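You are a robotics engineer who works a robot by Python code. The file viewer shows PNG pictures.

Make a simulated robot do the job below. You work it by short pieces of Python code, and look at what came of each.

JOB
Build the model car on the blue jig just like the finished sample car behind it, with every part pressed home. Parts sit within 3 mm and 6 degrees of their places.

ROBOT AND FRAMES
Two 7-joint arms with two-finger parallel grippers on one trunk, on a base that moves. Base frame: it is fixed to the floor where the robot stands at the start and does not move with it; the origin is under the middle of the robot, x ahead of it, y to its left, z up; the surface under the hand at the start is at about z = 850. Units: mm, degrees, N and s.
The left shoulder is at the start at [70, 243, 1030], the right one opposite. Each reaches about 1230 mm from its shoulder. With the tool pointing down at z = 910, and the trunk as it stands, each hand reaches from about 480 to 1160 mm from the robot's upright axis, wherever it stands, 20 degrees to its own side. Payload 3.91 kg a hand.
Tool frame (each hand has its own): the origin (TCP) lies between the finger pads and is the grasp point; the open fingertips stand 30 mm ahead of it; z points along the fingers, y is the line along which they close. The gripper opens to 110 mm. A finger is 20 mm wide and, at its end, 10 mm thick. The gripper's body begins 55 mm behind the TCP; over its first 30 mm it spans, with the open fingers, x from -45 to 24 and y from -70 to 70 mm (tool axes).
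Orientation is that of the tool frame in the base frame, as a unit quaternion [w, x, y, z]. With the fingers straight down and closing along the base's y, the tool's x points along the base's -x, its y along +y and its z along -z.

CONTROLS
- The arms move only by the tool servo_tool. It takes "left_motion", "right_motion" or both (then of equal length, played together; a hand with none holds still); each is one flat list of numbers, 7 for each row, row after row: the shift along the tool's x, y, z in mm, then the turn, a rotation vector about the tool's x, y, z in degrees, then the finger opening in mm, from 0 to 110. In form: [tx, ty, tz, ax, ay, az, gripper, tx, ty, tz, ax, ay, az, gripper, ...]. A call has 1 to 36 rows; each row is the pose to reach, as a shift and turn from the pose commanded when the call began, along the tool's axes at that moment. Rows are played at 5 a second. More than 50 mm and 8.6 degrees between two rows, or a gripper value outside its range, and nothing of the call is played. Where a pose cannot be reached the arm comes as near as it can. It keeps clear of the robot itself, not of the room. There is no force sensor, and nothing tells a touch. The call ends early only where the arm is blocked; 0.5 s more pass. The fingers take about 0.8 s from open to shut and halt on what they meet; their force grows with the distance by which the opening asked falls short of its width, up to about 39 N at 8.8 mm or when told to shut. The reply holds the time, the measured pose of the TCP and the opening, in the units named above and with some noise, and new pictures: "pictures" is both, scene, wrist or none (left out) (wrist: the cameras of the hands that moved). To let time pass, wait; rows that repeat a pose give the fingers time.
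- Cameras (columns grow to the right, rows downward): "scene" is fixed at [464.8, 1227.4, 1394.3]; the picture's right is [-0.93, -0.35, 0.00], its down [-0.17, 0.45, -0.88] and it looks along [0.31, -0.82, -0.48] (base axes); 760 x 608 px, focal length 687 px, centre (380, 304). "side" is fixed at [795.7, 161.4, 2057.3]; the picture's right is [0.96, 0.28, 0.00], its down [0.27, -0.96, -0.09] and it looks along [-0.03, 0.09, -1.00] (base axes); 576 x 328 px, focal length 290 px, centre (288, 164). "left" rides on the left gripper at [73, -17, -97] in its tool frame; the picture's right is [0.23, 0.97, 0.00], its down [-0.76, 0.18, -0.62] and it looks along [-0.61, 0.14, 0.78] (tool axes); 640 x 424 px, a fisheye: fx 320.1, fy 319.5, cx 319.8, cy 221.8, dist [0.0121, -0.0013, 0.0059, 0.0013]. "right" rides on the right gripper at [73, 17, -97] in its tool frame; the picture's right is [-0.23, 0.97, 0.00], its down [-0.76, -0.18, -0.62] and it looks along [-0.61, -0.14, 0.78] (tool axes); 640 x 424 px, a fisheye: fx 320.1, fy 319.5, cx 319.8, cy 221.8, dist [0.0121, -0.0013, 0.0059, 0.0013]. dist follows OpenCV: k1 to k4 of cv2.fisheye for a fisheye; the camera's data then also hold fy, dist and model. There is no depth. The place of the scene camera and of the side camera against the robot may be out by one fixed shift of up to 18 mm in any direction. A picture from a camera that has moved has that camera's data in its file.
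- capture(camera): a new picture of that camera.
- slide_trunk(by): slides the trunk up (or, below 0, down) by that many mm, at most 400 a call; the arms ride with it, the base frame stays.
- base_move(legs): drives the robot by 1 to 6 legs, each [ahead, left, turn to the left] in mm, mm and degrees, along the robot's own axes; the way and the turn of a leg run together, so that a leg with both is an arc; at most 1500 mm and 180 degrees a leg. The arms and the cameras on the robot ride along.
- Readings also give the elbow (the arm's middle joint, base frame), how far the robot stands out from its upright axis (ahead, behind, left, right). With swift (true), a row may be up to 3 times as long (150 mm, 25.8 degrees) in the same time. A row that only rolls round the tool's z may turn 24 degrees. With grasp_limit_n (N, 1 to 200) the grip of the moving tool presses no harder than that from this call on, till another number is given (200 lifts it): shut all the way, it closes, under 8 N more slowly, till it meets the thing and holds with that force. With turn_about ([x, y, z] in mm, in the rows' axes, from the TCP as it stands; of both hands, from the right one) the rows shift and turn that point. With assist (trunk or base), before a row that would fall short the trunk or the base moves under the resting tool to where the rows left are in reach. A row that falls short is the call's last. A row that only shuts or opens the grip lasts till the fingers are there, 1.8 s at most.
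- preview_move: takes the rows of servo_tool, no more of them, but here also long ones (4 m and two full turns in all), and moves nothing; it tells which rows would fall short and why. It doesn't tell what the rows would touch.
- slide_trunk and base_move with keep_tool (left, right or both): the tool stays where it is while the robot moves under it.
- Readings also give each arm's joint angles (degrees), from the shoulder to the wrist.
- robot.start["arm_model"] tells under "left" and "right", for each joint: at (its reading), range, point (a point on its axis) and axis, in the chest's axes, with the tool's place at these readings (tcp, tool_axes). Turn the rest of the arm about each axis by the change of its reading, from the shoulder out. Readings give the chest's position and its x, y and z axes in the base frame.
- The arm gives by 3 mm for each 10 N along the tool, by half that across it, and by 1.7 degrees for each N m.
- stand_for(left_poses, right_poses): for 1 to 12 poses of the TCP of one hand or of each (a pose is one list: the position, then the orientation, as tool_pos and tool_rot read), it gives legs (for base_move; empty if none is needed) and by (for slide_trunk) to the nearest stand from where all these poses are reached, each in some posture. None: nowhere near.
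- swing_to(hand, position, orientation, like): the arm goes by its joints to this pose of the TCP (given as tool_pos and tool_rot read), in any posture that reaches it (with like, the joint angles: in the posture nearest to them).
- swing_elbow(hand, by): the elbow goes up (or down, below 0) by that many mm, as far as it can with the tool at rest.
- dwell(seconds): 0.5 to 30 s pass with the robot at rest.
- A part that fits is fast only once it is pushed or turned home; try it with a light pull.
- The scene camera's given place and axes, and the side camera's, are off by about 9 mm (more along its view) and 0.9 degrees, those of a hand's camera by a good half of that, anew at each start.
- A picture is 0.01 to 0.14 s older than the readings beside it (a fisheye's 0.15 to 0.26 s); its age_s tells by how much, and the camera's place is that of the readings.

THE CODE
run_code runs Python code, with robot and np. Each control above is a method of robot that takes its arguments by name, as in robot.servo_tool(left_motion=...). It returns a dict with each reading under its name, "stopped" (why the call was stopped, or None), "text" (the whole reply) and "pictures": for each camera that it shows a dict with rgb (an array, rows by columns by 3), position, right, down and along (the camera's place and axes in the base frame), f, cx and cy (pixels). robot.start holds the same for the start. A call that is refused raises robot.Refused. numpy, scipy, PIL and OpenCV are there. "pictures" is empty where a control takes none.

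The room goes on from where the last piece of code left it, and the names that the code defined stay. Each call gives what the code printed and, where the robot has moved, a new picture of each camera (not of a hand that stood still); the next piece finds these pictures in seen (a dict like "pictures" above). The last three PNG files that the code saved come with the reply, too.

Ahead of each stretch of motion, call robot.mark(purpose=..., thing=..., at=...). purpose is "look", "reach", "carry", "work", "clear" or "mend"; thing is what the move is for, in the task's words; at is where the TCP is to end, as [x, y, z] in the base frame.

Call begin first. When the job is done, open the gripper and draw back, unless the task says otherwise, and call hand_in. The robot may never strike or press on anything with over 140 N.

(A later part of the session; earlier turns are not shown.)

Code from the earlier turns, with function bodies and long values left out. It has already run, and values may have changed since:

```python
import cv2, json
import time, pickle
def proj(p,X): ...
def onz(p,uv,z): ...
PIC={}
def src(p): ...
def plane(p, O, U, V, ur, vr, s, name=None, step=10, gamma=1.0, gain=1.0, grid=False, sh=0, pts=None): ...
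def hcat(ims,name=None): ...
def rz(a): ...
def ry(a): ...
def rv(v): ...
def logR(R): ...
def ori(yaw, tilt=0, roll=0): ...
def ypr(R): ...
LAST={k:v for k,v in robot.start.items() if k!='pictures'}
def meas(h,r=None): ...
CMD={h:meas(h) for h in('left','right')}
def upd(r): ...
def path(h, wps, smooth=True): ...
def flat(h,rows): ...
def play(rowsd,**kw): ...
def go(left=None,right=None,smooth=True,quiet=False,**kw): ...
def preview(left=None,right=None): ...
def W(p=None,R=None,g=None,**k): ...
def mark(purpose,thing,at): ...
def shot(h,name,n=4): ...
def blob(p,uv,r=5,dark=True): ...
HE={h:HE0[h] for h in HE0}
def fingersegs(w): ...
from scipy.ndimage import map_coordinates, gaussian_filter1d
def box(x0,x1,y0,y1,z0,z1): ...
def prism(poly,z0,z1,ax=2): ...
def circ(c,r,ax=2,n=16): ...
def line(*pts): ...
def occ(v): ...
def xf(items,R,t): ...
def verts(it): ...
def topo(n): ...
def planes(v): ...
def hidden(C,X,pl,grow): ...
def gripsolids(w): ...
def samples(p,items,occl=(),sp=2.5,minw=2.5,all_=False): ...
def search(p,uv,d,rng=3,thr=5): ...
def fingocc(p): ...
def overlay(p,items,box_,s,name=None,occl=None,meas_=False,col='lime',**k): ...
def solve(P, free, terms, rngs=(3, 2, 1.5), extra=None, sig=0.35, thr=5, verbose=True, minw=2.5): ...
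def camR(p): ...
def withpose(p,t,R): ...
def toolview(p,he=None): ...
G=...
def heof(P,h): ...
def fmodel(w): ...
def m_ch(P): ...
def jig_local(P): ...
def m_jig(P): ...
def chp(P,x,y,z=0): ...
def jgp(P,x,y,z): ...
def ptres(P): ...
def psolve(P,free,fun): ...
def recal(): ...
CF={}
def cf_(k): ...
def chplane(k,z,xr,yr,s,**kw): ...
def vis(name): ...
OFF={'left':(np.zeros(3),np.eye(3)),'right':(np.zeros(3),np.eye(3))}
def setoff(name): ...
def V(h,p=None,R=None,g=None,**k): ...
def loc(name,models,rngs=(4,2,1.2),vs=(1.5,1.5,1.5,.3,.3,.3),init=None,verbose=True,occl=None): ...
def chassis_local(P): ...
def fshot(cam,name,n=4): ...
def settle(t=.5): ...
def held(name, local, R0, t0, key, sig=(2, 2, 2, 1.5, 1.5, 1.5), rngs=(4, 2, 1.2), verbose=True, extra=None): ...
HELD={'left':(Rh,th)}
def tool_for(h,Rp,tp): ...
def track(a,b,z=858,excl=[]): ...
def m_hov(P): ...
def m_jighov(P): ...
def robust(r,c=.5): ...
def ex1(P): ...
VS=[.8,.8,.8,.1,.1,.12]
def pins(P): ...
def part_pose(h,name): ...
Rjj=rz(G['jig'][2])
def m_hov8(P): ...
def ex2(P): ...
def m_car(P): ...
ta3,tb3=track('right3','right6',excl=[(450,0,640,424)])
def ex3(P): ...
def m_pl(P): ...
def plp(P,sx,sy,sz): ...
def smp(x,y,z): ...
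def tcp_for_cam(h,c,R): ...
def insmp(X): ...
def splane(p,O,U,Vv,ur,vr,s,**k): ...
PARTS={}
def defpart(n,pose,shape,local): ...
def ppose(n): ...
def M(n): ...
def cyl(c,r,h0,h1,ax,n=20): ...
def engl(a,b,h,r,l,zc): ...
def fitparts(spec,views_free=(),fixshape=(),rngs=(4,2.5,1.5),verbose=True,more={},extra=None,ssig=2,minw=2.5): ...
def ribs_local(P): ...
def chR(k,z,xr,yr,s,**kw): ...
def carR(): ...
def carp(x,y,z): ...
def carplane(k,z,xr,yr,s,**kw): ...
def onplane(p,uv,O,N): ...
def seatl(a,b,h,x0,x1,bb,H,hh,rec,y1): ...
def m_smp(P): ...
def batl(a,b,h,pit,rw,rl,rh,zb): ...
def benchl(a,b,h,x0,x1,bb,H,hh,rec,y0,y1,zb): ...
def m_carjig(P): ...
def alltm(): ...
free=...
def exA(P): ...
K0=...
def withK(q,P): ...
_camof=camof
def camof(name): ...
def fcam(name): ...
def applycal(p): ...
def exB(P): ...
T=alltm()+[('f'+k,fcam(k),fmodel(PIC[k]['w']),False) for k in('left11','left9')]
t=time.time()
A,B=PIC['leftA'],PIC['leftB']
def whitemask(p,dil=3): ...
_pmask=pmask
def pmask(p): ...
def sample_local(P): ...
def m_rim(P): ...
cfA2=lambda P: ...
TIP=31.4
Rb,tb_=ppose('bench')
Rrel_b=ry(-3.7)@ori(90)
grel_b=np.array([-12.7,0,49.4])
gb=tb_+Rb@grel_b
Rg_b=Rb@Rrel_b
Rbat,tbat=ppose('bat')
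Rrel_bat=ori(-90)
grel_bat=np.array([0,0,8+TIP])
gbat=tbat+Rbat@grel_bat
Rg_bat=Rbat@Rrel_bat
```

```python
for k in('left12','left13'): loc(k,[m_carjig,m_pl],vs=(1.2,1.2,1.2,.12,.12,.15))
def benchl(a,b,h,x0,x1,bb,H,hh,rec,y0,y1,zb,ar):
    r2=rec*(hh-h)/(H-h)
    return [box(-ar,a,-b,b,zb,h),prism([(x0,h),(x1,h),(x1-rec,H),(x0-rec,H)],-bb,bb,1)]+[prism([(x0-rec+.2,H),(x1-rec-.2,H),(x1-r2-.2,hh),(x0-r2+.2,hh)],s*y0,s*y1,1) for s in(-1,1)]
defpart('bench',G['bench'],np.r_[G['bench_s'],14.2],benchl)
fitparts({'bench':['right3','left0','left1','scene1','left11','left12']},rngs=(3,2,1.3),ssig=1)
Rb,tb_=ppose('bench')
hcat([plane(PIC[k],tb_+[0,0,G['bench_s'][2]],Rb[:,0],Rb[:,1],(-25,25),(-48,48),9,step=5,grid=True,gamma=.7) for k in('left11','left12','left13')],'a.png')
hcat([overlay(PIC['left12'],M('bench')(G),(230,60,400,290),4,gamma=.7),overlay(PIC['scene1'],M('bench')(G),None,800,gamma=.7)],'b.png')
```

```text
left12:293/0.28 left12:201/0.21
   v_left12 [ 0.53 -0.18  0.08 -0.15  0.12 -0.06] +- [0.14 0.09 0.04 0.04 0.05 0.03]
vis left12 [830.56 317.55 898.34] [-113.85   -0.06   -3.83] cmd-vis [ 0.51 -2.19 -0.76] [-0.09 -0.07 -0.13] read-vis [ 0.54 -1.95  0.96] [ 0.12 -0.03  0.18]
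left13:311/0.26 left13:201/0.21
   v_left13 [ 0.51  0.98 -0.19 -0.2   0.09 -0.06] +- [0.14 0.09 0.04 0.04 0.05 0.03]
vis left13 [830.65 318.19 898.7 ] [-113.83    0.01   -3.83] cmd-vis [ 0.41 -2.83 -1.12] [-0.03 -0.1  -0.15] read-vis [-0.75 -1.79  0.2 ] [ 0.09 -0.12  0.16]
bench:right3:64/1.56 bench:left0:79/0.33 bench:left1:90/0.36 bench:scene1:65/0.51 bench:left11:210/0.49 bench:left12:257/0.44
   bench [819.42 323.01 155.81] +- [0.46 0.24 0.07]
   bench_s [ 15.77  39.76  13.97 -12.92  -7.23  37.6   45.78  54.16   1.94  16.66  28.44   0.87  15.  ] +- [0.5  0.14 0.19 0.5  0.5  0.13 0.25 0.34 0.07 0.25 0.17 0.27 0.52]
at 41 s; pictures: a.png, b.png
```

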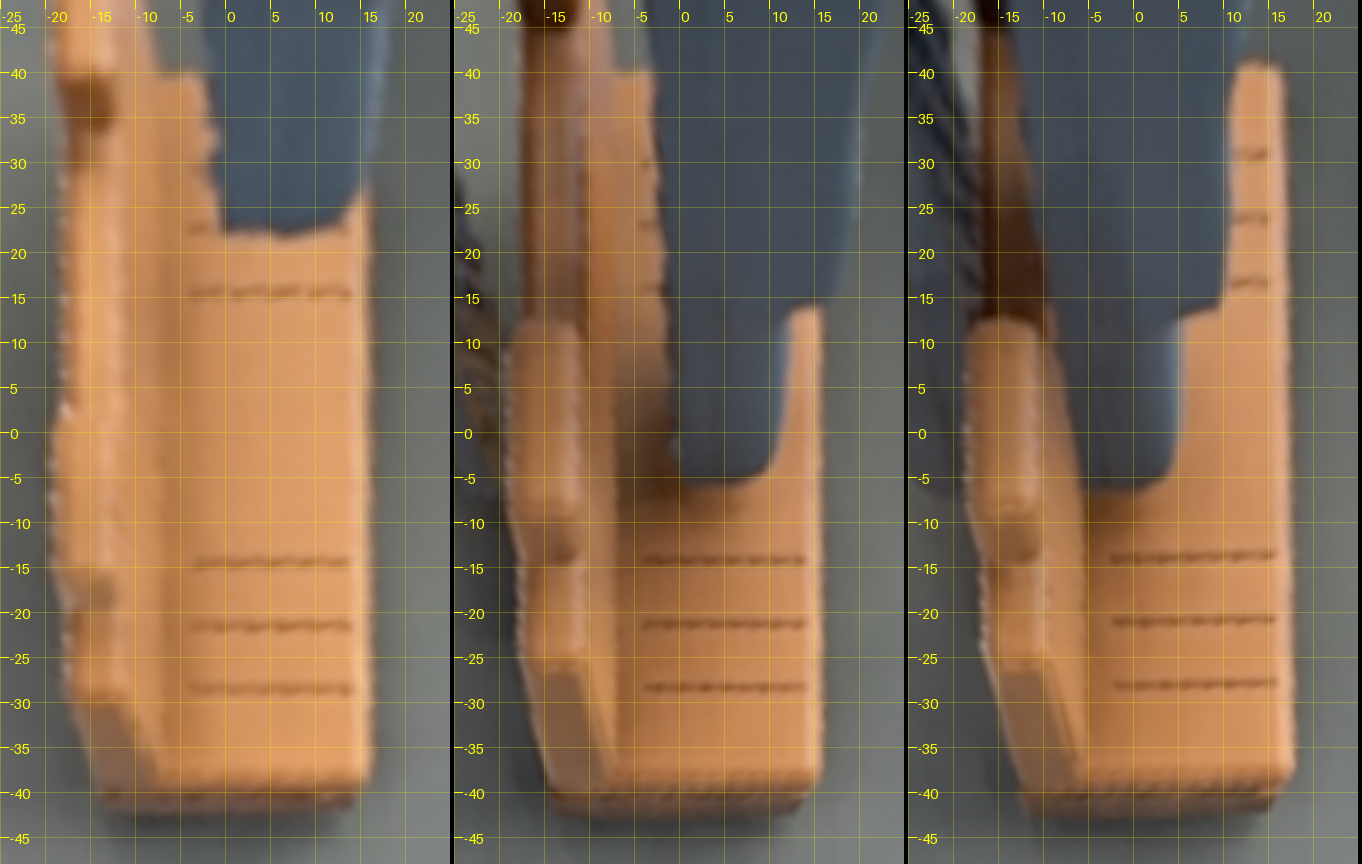

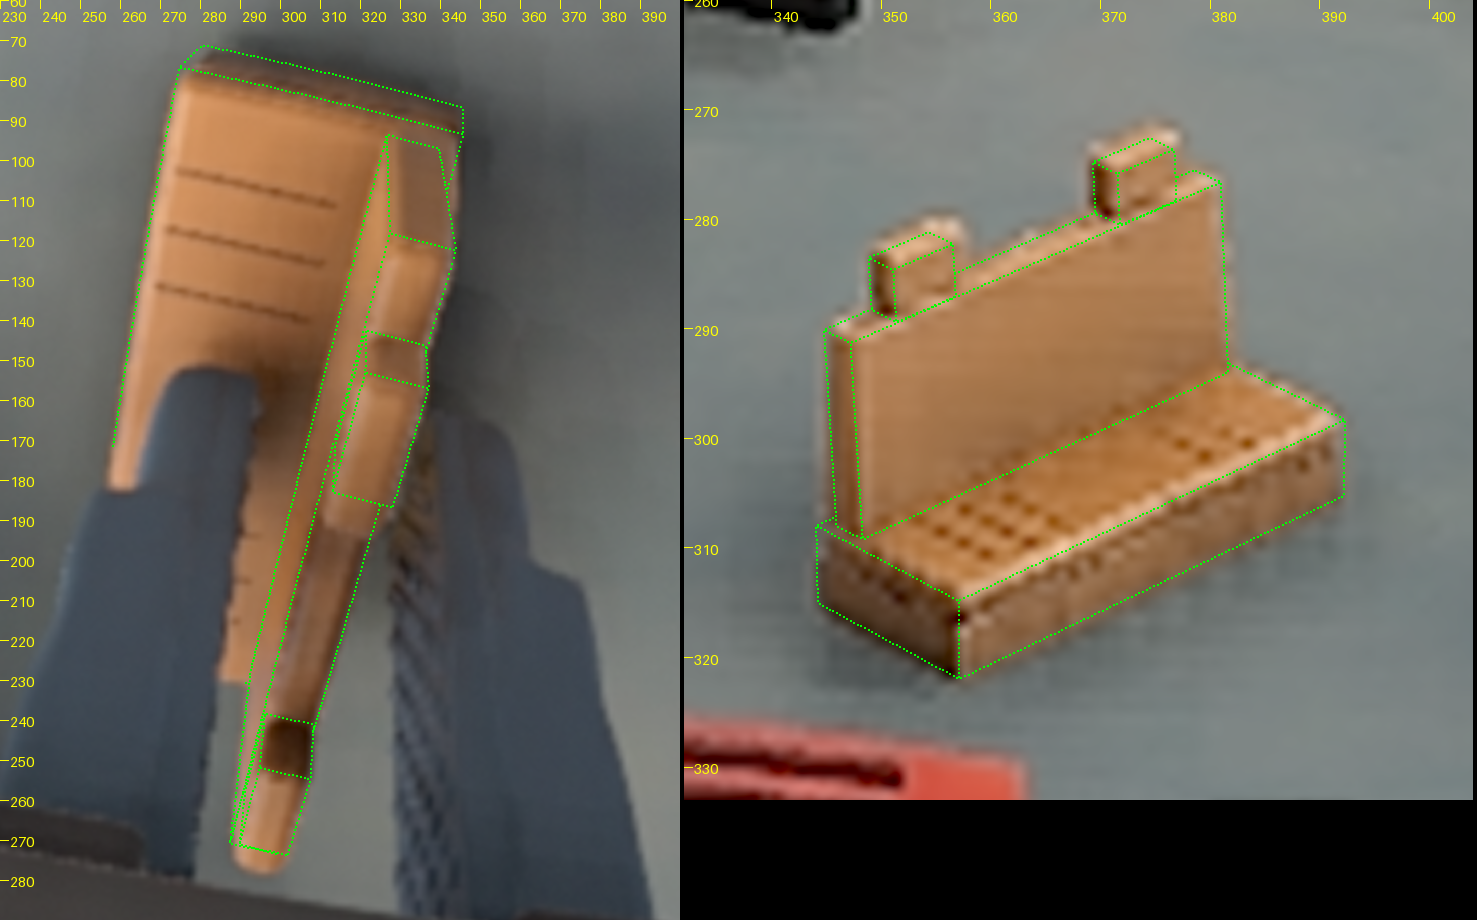

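```python
class RL(tuple): pass
def ridge(*pts): return RL(('L',np.array(pts,float)))
def xf(items,R,t):
    return [type(it)((it[0],it[1]@R.T+t)) if isinstance(it,tuple) else it@R.T+t for it in items]
_samples=samples; _search=search; RID={}
def samples(p,items,*a,**k):
    o=_samples(p,items,*a,**k); RID['r']=np.array([isinstance(items[int(i)],RL) for i in o[3]],bool); return o
def search(p,uv,d,rng=3,thr=5):
    m,n,ok=_search(p,uv,d,rng,thr); r=RID['r']
    if r.any():
        a=src(p).mean(2); s=np.arange(-rng-3,rng+3.01,.25); prof=0
        for tt in(-1,0,1):
            q=uv[r][:,None,:]+n[r][:,None,:]*s[None,:,None]+d[r][:,None,:]*tt-.5
            prof=prof+cv2.remap(a,q[...,0].astype(np.float32),q[...,1].astype(np.float32),cv2.INTER_CUBIC)/3
        g=gaussian_filter1d(prof,2,axis=1,mode='nearest'); g=gaussian_filter1d(prof,6,axis=1,mode='nearest')-g; g2=np.where(np.abs(s)<=rng,g,-99); k=g2.argmax(1); i=np.arange(len(k))
        o=s[k]+.25*np.clip(.5*(g[i,k-1]-g[i,k+1])/np.minimum(g[i,k-1]-2*g[i,k]+g[i,k+1],-1e-9),-.5,.5)
        m[r]=uv[r]+n[r]*o[:,None]; ok[r]=(g[i,k]>.8)&(np.abs(s[k])<rng)
    return m,n,ok
def benchl(a,b,h,x0,x1,bb,H,hh,rec,y0,y1,zb,ar,sy,sp,sz):
    r2=rec*(hh-h)/(H-h)
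    s=[box(-ar,a,-b,b,zb,h),prism([(x0,h),(x1,h),(x1-rec,H),(x0-rec,H)],-bb,bb,1)]+[prism([(x0-rec+.2,H),(x1-rec-.2,H),(x1-r2-.2,hh),(x0-r2+.2,hh)],s*y0,s*y1,1) for s in(-1,1)]
    return s+[ridge((-3,g*sy+i*sp,max(sz,h+.1)),(13,g*sy+i*sp,max(sz,h+.1))) for g in(-1,1) for i in(-1,0,1)]
defpart('bench',G['bench'],np.r_[G['bench_s'],22.1,7,15.],benchl)
G['bench2']=G['bench']+np.r_[Rb[:2,:2]@[1.75,.5],0.3]
m_b2=lambda P:xf(PARTS['bench']['local'](P),rz(P['bench2'][2]),np.r_[P['bench2'][:2],P['tz']])
solve(G,{'bench':3,'bench2':3,'bench_s':([.01]+[1]*15,G['bench_s'].copy()),'so':([2,.01,.01,.01,.01,.01],G['so'].copy())},[(k,cf_(k),M('bench'),True) for k in('left0','left1','scene1','left11','left12')]+[('13',cf_('left13'),m_b2,True),('A',cf_('leftA'),m_smp,True),('B',cf_('leftB'),m_smp,True)],rngs=(2.5,1.5))
t,R=vis('left13'); HELD['left']=(R.T@rz(G['bench2'][2]),R.T@(np.r_[G['bench2'][:2],G['tz']]-t)); print(HELD['left'][1],logR(HELD['left'][0]@Rrel_b))
hcat([overlay(PIC['left13'],m_b2(G),(230,60,400,290),3.6,gamma=.7),overlay(A,m_smp(G),(350,0,460,100),8,gamma=.7)],'a.png')
```

```text
left0:95/0.20 left1:111/0.32 scene1:81/0.29 left11:252/0.40 left12:303/0.35 13:197/0.25 A:409/0.46 B:252/0.37
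   bench [819.27 322.71 155.87] +- [0.05 0.07 0.07]
   bench2 [817.73 323.12 156.71] +- [0.06 0.07 0.12]
   bench_s [ 15.77  40.09  13.5  -13.13  -7.37  37.89  45.56  54.21   1.76  16.43  28.62   0.67  15.22  21.95   7.02  14.81] +- [0.01 0.08 0.14 0.09 0.06 0.1  0.18 0.26 0.07 0.25 0.13 0.25 0.15 0.06 0.04 0.14]
   so [-37.46  10.29  45.99  21.4   24.28 -57.13] +- [0.08 0.01 0.01 0.01 0.01 0.01]
[ -0.71 -10.49  50.12] [-0.13 -0.03 -0.54]
at 41 s; pictures: a.png
```

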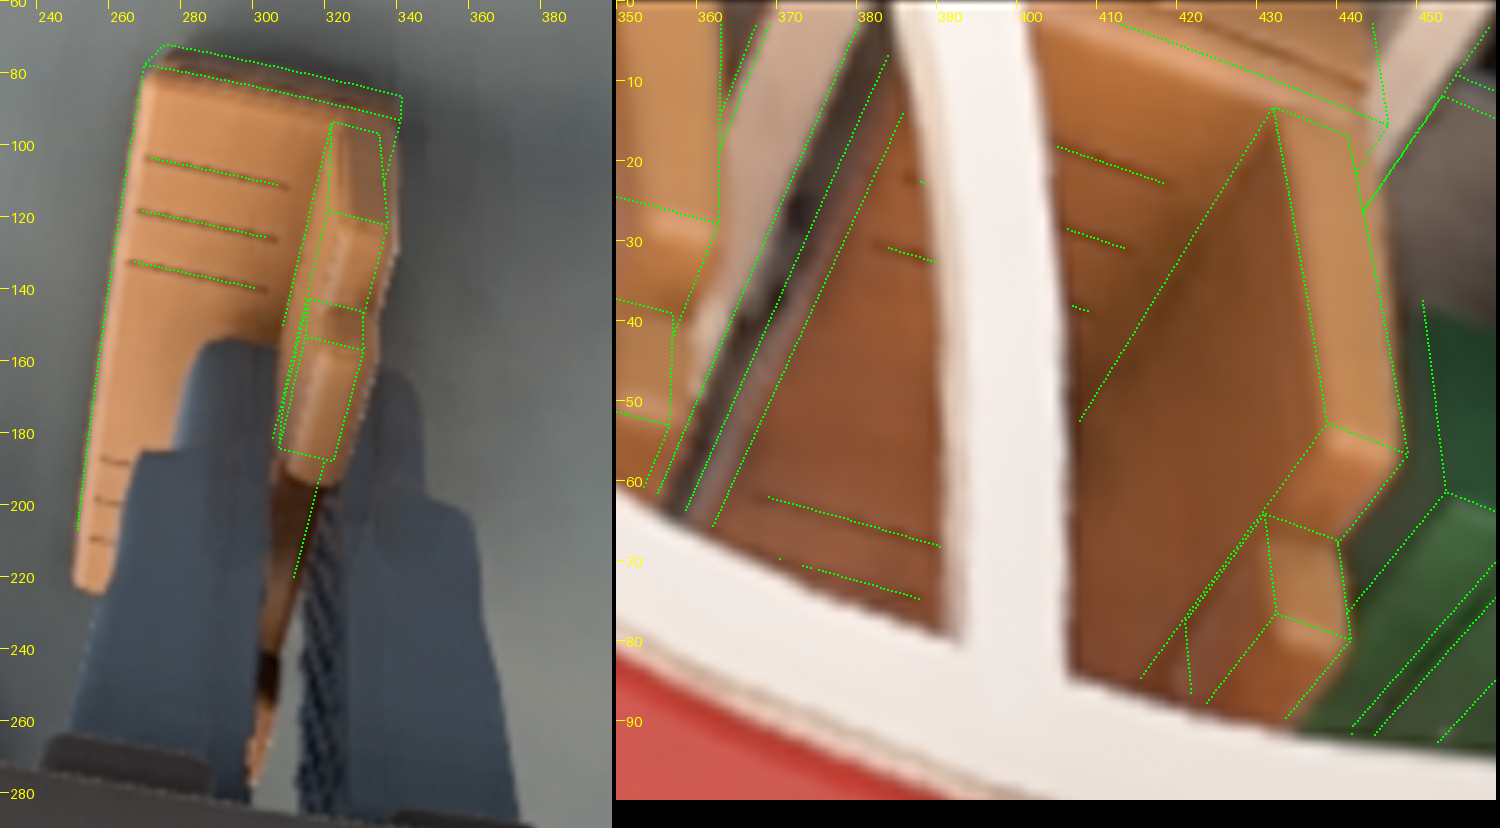

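```python
def carpose(x,y,z,Rl=np.eye(3)): return carR()@Rl,carp(x,y,z)
def heldmodel(h,local): return lambda P: xf(local(P),*HELD[h])
def heldworld(name,local):
    h=PIC[name]['cam']; Rp,tp=part_pose(h,name); return xf(local(G),Rp,tp)
PLACED={}   # name -> (local fn, R, t) in the car's frame
def placed_items(P,as_occ=True):
    s=[]
    for n,(lf,R,t) in PLACED.items():
        for it in xf(xf(lf(P),R,np.array(t,float)),rv(P['car'][3:])@Rjj,P['car'][:3]):
            if isinstance(it,tuple) and it[0]=='L':
                if not as_occ: s.append(it)
            else: s.append(occ(verts(it)) if as_occ else it)
    return s
def m_now(P): return m_carjig(P)+placed_items(P)
def solids(items): return [verts(i) for i in items if not(isinstance(i,tuple) and i[0]=='L')]
def hovercheck(name,local,Rl,tl,show=True,box_=(60,0,600,300)):
    h=PIC[name]['cam']
    loc(name,[m_now],occl=solids(heldworld(name,local)),vs=(1.5,1.5,1.5,.15,.15,.2))
    Rp,tp=part_pose(h,name); Rt,tt=carpose(*tl,Rl)
    print('part off target (car axes)',carR().T@(tp-tt),'rot',carR().T@logR(Rp@Rt.T))
    if show: overlay(PIC[name],m_now(G)+heldworld(name,local),box_,1500/(box_[2]-box_[0]),'a.png',gamma=.75)
benchT=(G['so'][0],0,0)
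OFF['left']=(np.array([0.6,0,-1.2]),rz(.2))
tp,Rt=tool_for('left',*carpose(benchT[0],0,15)); print(tp,ypr(Rt))
mark('carry','rear bench',tp-[0,0,15])
p0,R0=CMD['left']
wl=[W(p0+[0,0,45],v=20),W([800,316,1000],rz(35)@R0),W([715,318,1000],rz(100)@R0),V('left',tp+[0,0,15],Rt),V('left',tp,Rt,v=10)]
go(left=wl); settle(); shot('left','left14'); fshot('scene','scene8')
hovercheck('left14',PARTS['bench']['local'],np.eye(3),benchT)
overlay(PIC['scene8'],m_car(G)+heldworld('left14',PARTS['bench']['local']),(405,240,495,345),9,'b.png',gamma=.75)
```

```text
[682.16 322.29 964.5 ] [13.26  0.03 -3.85]
left [682.1 322.3 965.1] [13.68 -0.01 -3.92] w 6.0 | err [-0.66  0.01  1.8 ] [-0.08  0.03  0.22] | q [112.  71. -97. 131. 105. -92.  74.]
left14:499/0.23
   v_left14 [ 0.59 -0.42 -0.66 -0.01 -0.    0.07] +- [0.09 0.1  0.07 0.05 0.07 0.03]
vis left14 [682.04 322.03 964.99] [13.62  0.01 -3.97] cmd-vis [ 0.72  0.26 -1.69] [ 0.12  0.01 -0.16] read-vis [0.26 0.27 0.11] [0.04 0.03 0.06]
part off target (car axes) [ 0.33 -0.11 15.52] rot [-0.02 -0.12  0.36]
at 47 s; pictures: scene, left, side, a.png, b.png
```

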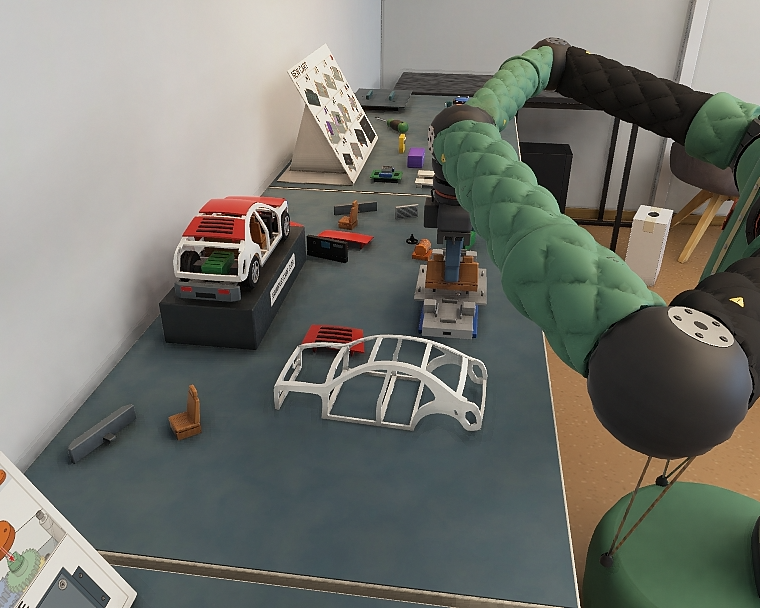

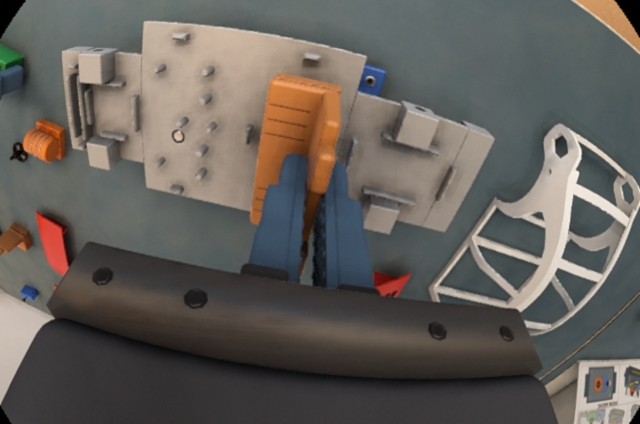

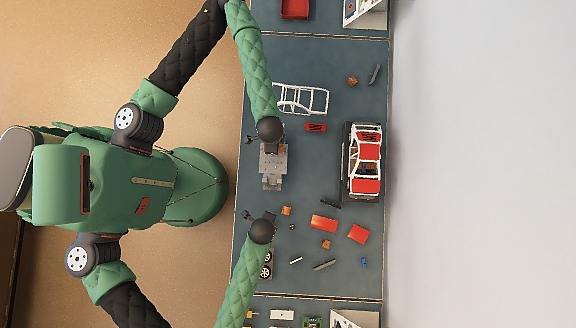

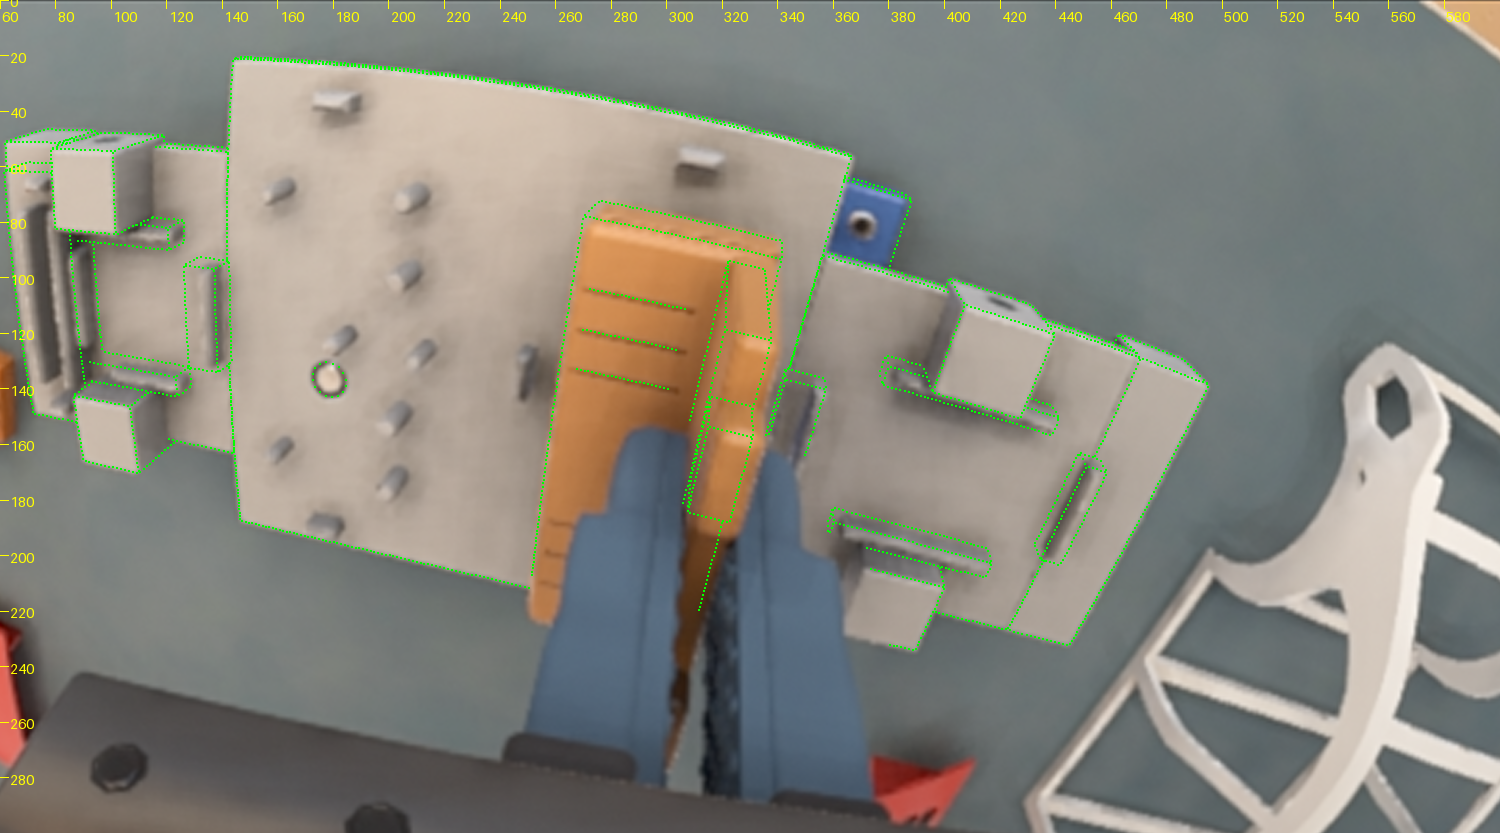

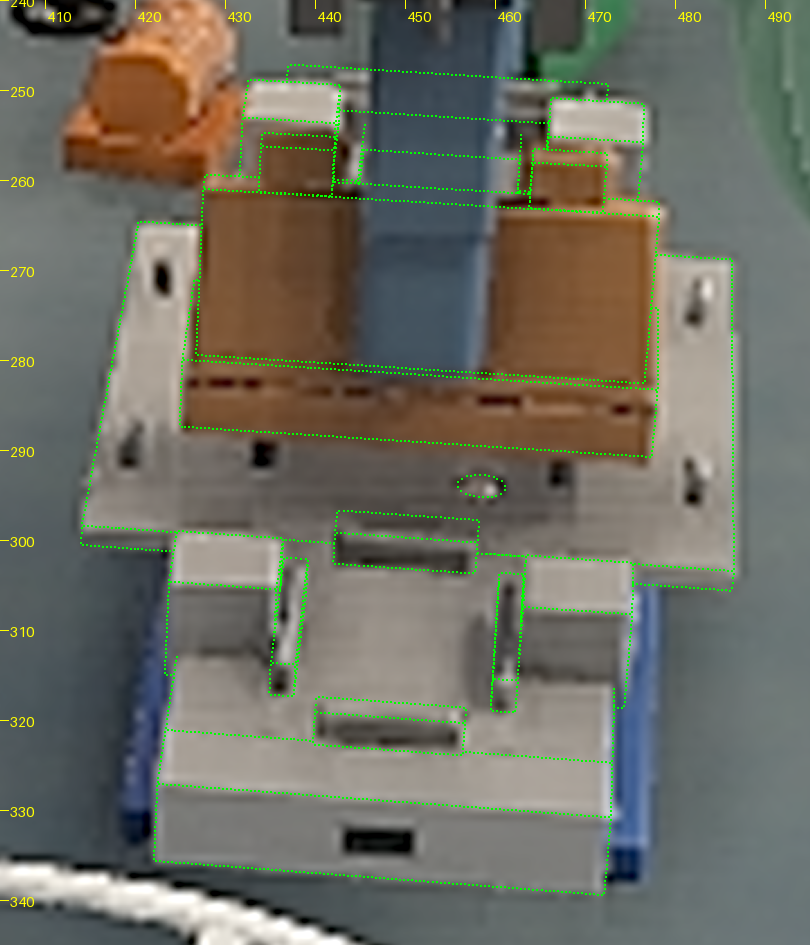

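```python
tp,Rt=tool_for('left',*carpose(*benchT))
mark('carry','rear bench',tp)
go(left=[V('left',tp+[0,0,10],Rt,v=4),V('left',tp,Rt,v=3)]); settle(); shot('left','left15')
hovercheck('left15',PARTS['bench']['local'],np.eye(3),benchT)
```

```text
left [683.8 321.5 951. ] [13.1   0.14 -3.82] w 6.0 | err [ 0.91 -1.05  3.19] [-0.07 -0.1   0.01] | q [110.  72. -97. 131. 103. -91.  73.]
left15:520/0.27
   v_left15 [ 0.48  0.24  0.88 -0.02  0.07  0.02] +- [0.07 0.09 0.06 0.05 0.06 0.02]
vis left15 [682.22 322.16 950.93] [13.22  0.19 -4.04] cmd-vis [ 0.67  0.39 -3.11] [ 0.27  0.2  -0.12] read-vis [ 1.28 -0.46  0.07] [-0.03  0.07 -0.  ]
part off target (car axes) [0.3  0.14 1.47] rot [ 0.15 -0.19 -0.04]
at 49 s; pictures: scene, left, side, a.png
```

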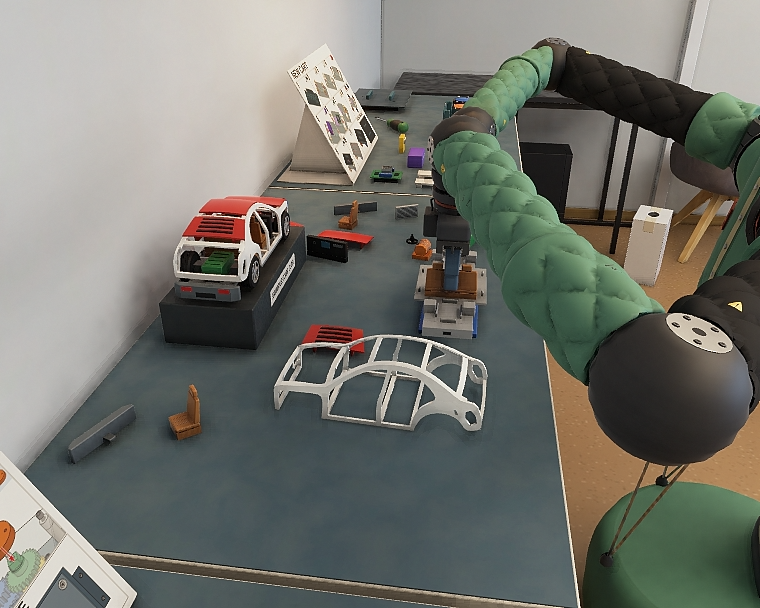

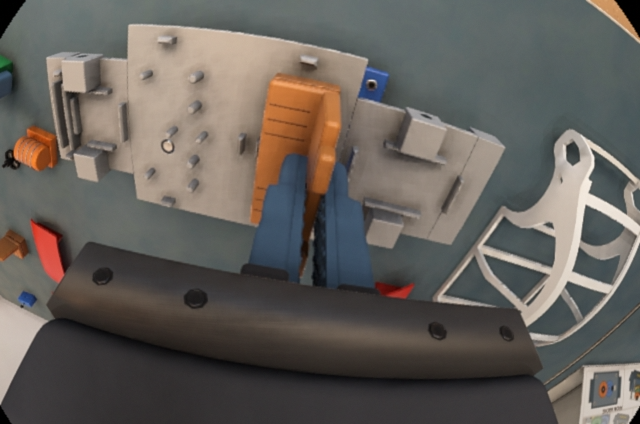

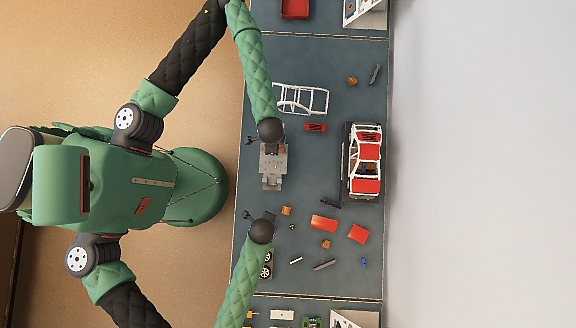

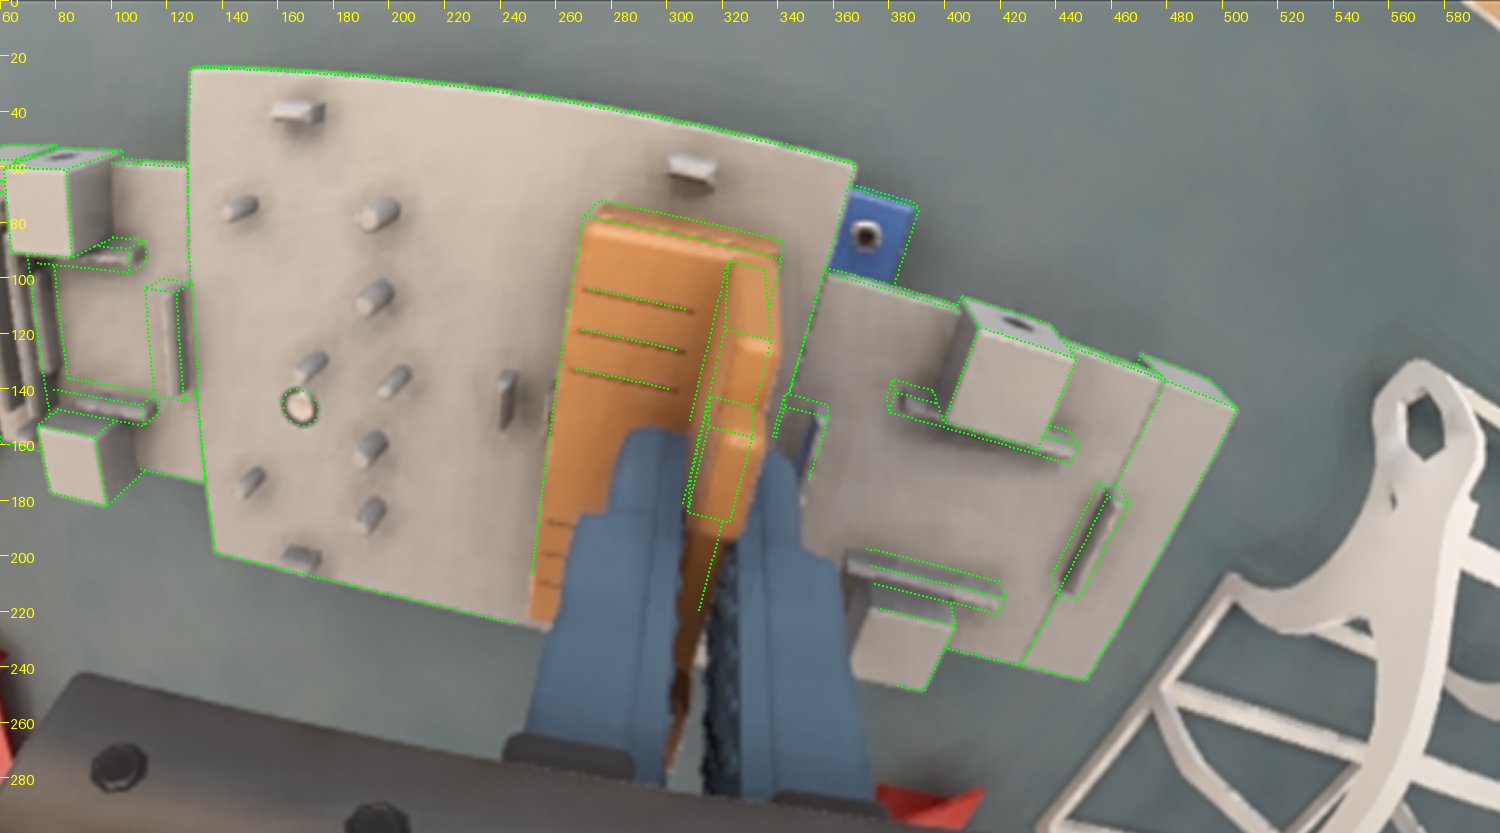

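```python
def press(h,thing,d,dirv=(0,0,-1),v=3):
    dirv=np.array(dirv,float); mark('work',thing,meas(h)[0]); p0=meas(h)[0]
    go(**{h:[W(CMD[h][0]+dirv*d,v=v)]},quiet=True); p1=meas(h)[0]
    print('press: moved',(p1-p0)@dirv,'lag',(CMD[h][0]-p1)@dirv,'w',LAST[h+'_gripper_width'])
def pull(h,thing,free,d=3,dirv=(0,0,-1),v=4):
    # free: (cmd - reading) along dirv in free air
    dirv=np.array(dirv,float); p0=meas(h)[0]; mark('work',thing,p0); lag=(CMD[h][0]-p0)@dirv-free
    go(**{h:[W(CMD[h][0]-dirv*(lag+d),v=v)]},quiet=True); settle(); p1=meas(h)[0]
    print('pull: came back',-(p1-p0)@dirv,'of',d)
press('left','rear bench',6.5); settle(); shot('left','left16')
hovercheck('left16',PARTS['bench']['local'],np.eye(3),benchT)
pull('left','rear bench',1.7,3); shot('left','left17')
hovercheck('left17',PARTS['bench']['local'],np.eye(3),benchT)
```

```text
press: moved 0.20000000000004547 lag 9.486523660298758 w 6.0
left16:526/0.26
   v_left16 [ 0.37 -0.85 -0.9  -0.05  0.01  0.09] +- [0.07 0.08 0.06 0.05 0.06 0.02]
vis left16 [681.95 322.22 950.71] [13.18  0.14 -4.19] cmd-vis [ 0.94  0.33 -9.4 ] [ 0.43  0.18 -0.08] read-vis [ 1.35 -0.42  0.09] [ 0.03 -0.07 -0.07]
part off target (car axes) [ 0.31 -0.16  1.29] rot [ 0.1  -0.34 -0.08]
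pull: came back 1.7000000000000455 of 3
left17:523/0.26
   v_left17 [ 0.59 -0.13  0.62 -0.01  0.02  0.12] +- [0.07 0.09 0.06 0.05 0.06 0.02]
vis left17 [682.26 322.23 952.41] [13.19  0.2  -4.09] cmd-vis [ 0.63  0.32 -0.31] [ 0.32  0.22 -0.09] read-vis [ 2.64 -0.43  0.09] [ 0.02  0.1  -0.09]
part off target (car axes) [0.28 0.2  2.97] rot [ 0.17 -0.24 -0.07]
at 52 s; pictures: scene, side, a.png
```

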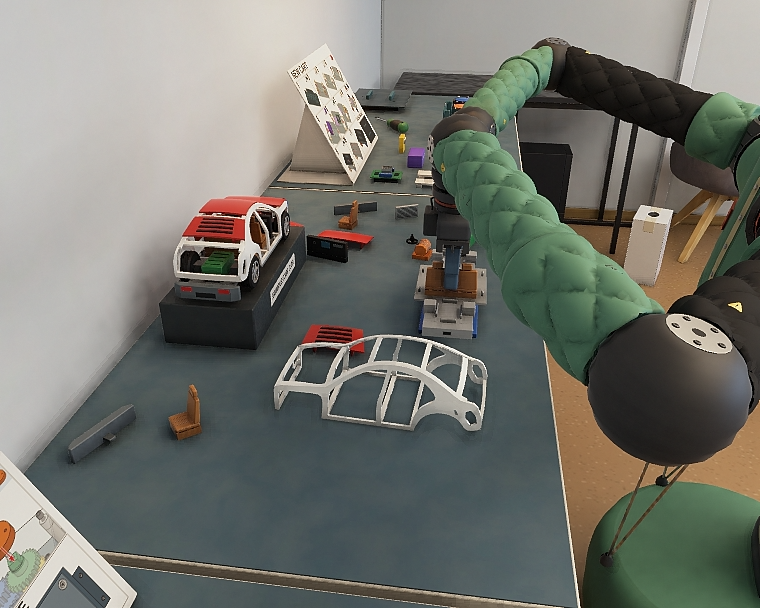

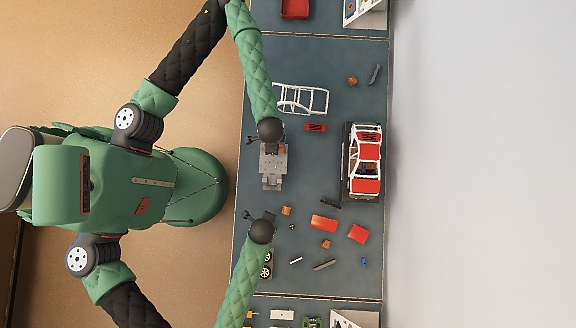

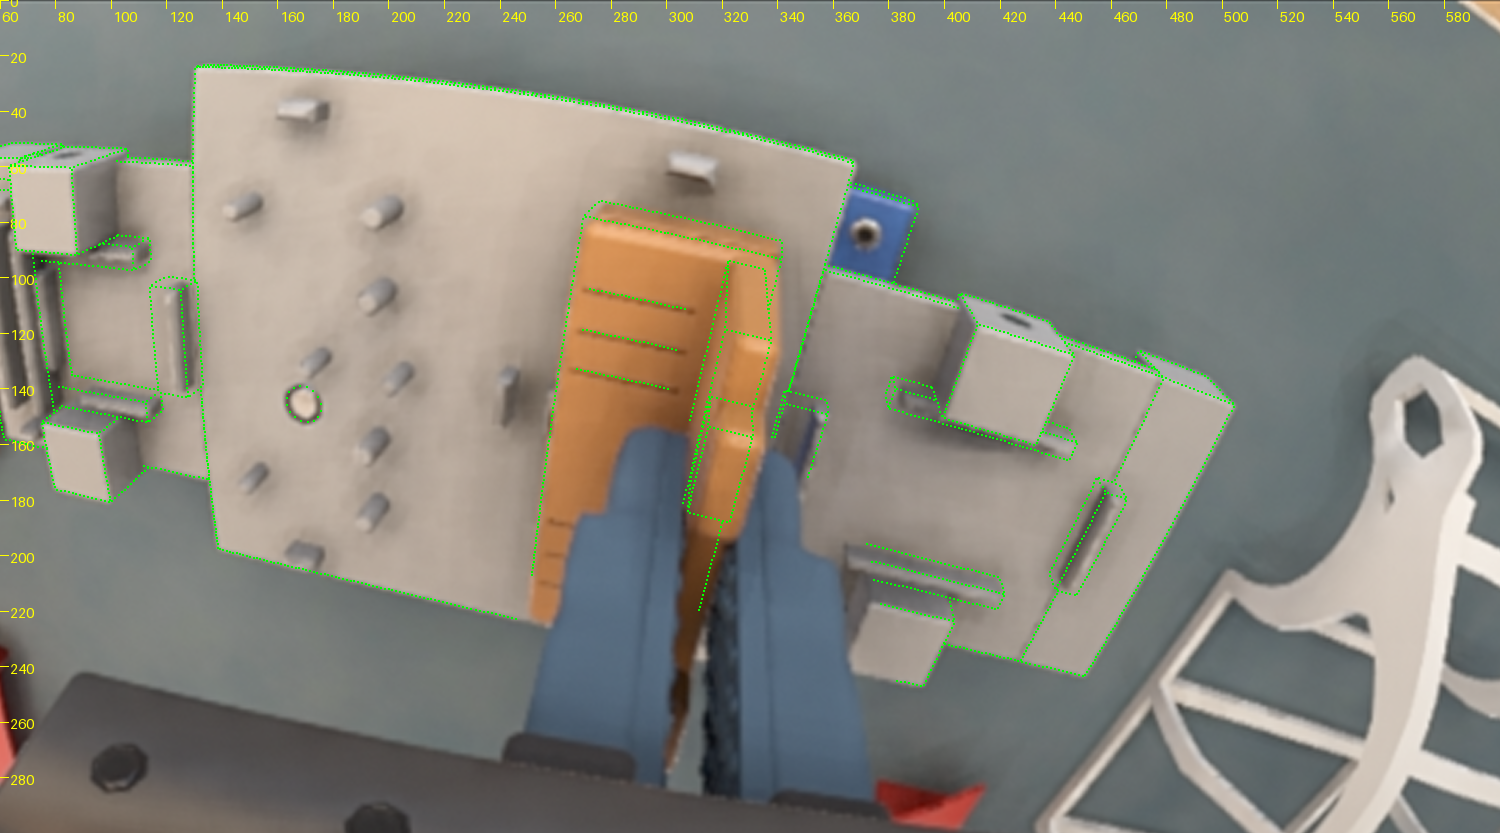

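```python
mark('work','rear bench',tp)
z0=CMD['left'][0].copy()
for d in(10,13,16):
    go(left=[W(z0-[0,0,d],v=3)],quiet=True); p,R=meas('left'); print(d,p,'lag',p[2]-CMD['left'][0][2],LAST['left_gripper_width'],ypr(R))
    if p[2]<950.0: break
settle(); shot('left','left18')
hovercheck('left18',PARTS['bench']['local'],np.eye(3),benchT,box_=(200,40,420,240))
```

```text
10 [684.6 322.2 952.2] lag 10.099999999999795 6.0 [13.22  0.21 -4.18]
13 [684.5 322.3 952.1] lag 12.999999999999886 6.0 [13.22  0.21 -4.18]
16 [684.5 322.2 952. ] lag 15.899999999999864 6.0 [13.23  0.44 -4.2 ]
left18:521/0.24
   v_left18 [0.33 0.55 1.6  0.   0.1  0.07] +- [0.07 0.09 0.06 0.05 0.06 0.02]
vis left18 [681.78 322.14 950.52] [13.23  0.4  -4.23] cmd-vis [  1.11   0.41 -14.42] [ 0.41  0.45 -0.13] read-vis [2.72 0.06 1.48] [ 0.04 -0.02 -0.  ]
part off target (car axes) [ 0.38 -0.11  1.12] rot [ 0.36 -0.38 -0.03]
at 54 s; pictures: scene, side, a.png
```

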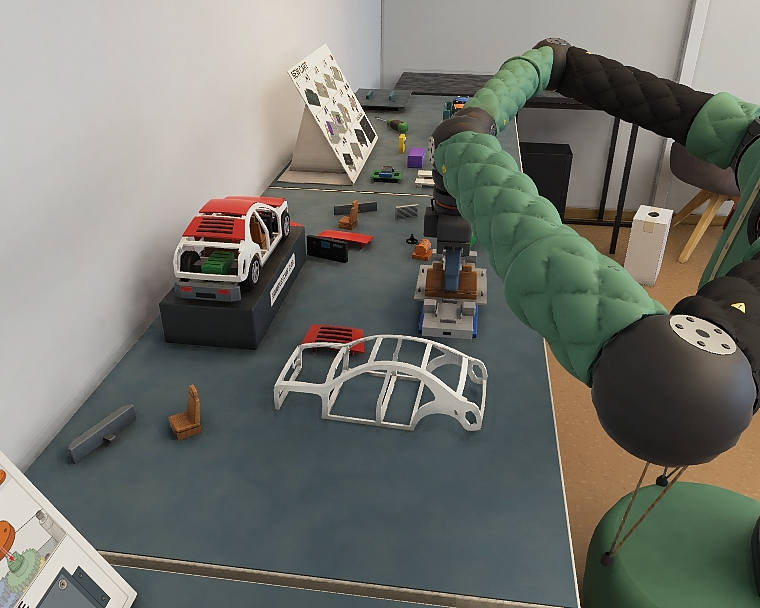

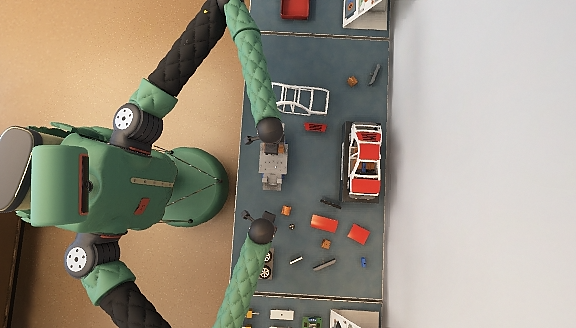

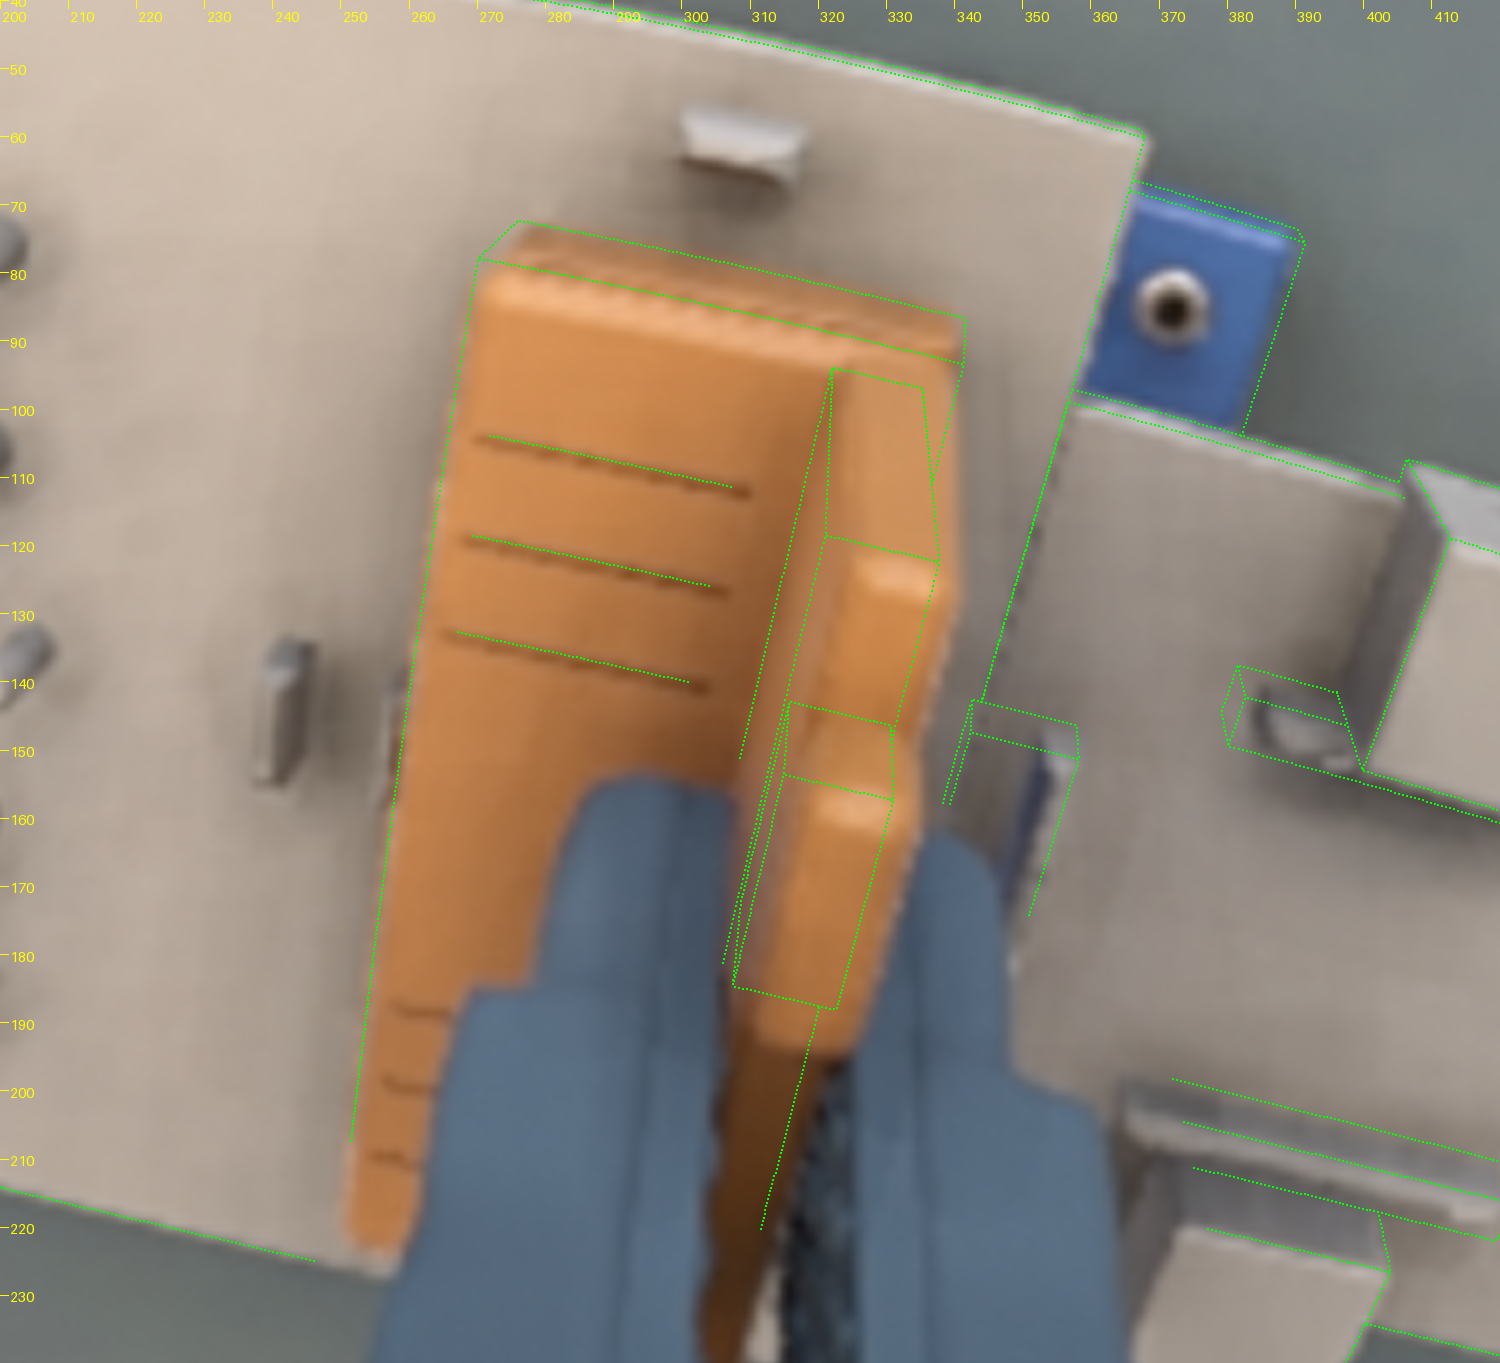

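```python
mark('work','rear bench',tp)
go(left=[W([CMD['left'][0][0],CMD['left'][0][1],950.6-1.7+3.0],v=5)]); settle(); shot('left','left19')
hovercheck('left19',PARTS['bench']['local'],np.eye(3),benchT,box_=(200,40,420,240))
```

```text
left [683.1 322.4 951.3] [13.22  0.23 -3.95] w 6.0 | err [ 0.21 -0.15 -0.6 ] [-0.17 -0.22  0.12] | q [110.  72. -96. 132. 103. -91.  73.]
left19:519/0.26
   v_left19 [ 1.04 -0.82  0.32 -0.24 -0.01  0.08] +- [0.07 0.09 0.06 0.05 0.06 0.02]
vis left19 [681.86 322.05 952.19] [13.22  0.35 -4.04] cmd-vis [ 1.03  0.5  -0.29] [ 0.23  0.36 -0.12] read-vis [ 1.24  0.25 -0.39] [ 0.31 -0.07  0.01]
part off target (car axes) [ 0.32 -0.09  2.74] rot [ 0.32 -0.19 -0.04]
at 56 s; pictures: scene, side, a.png
```

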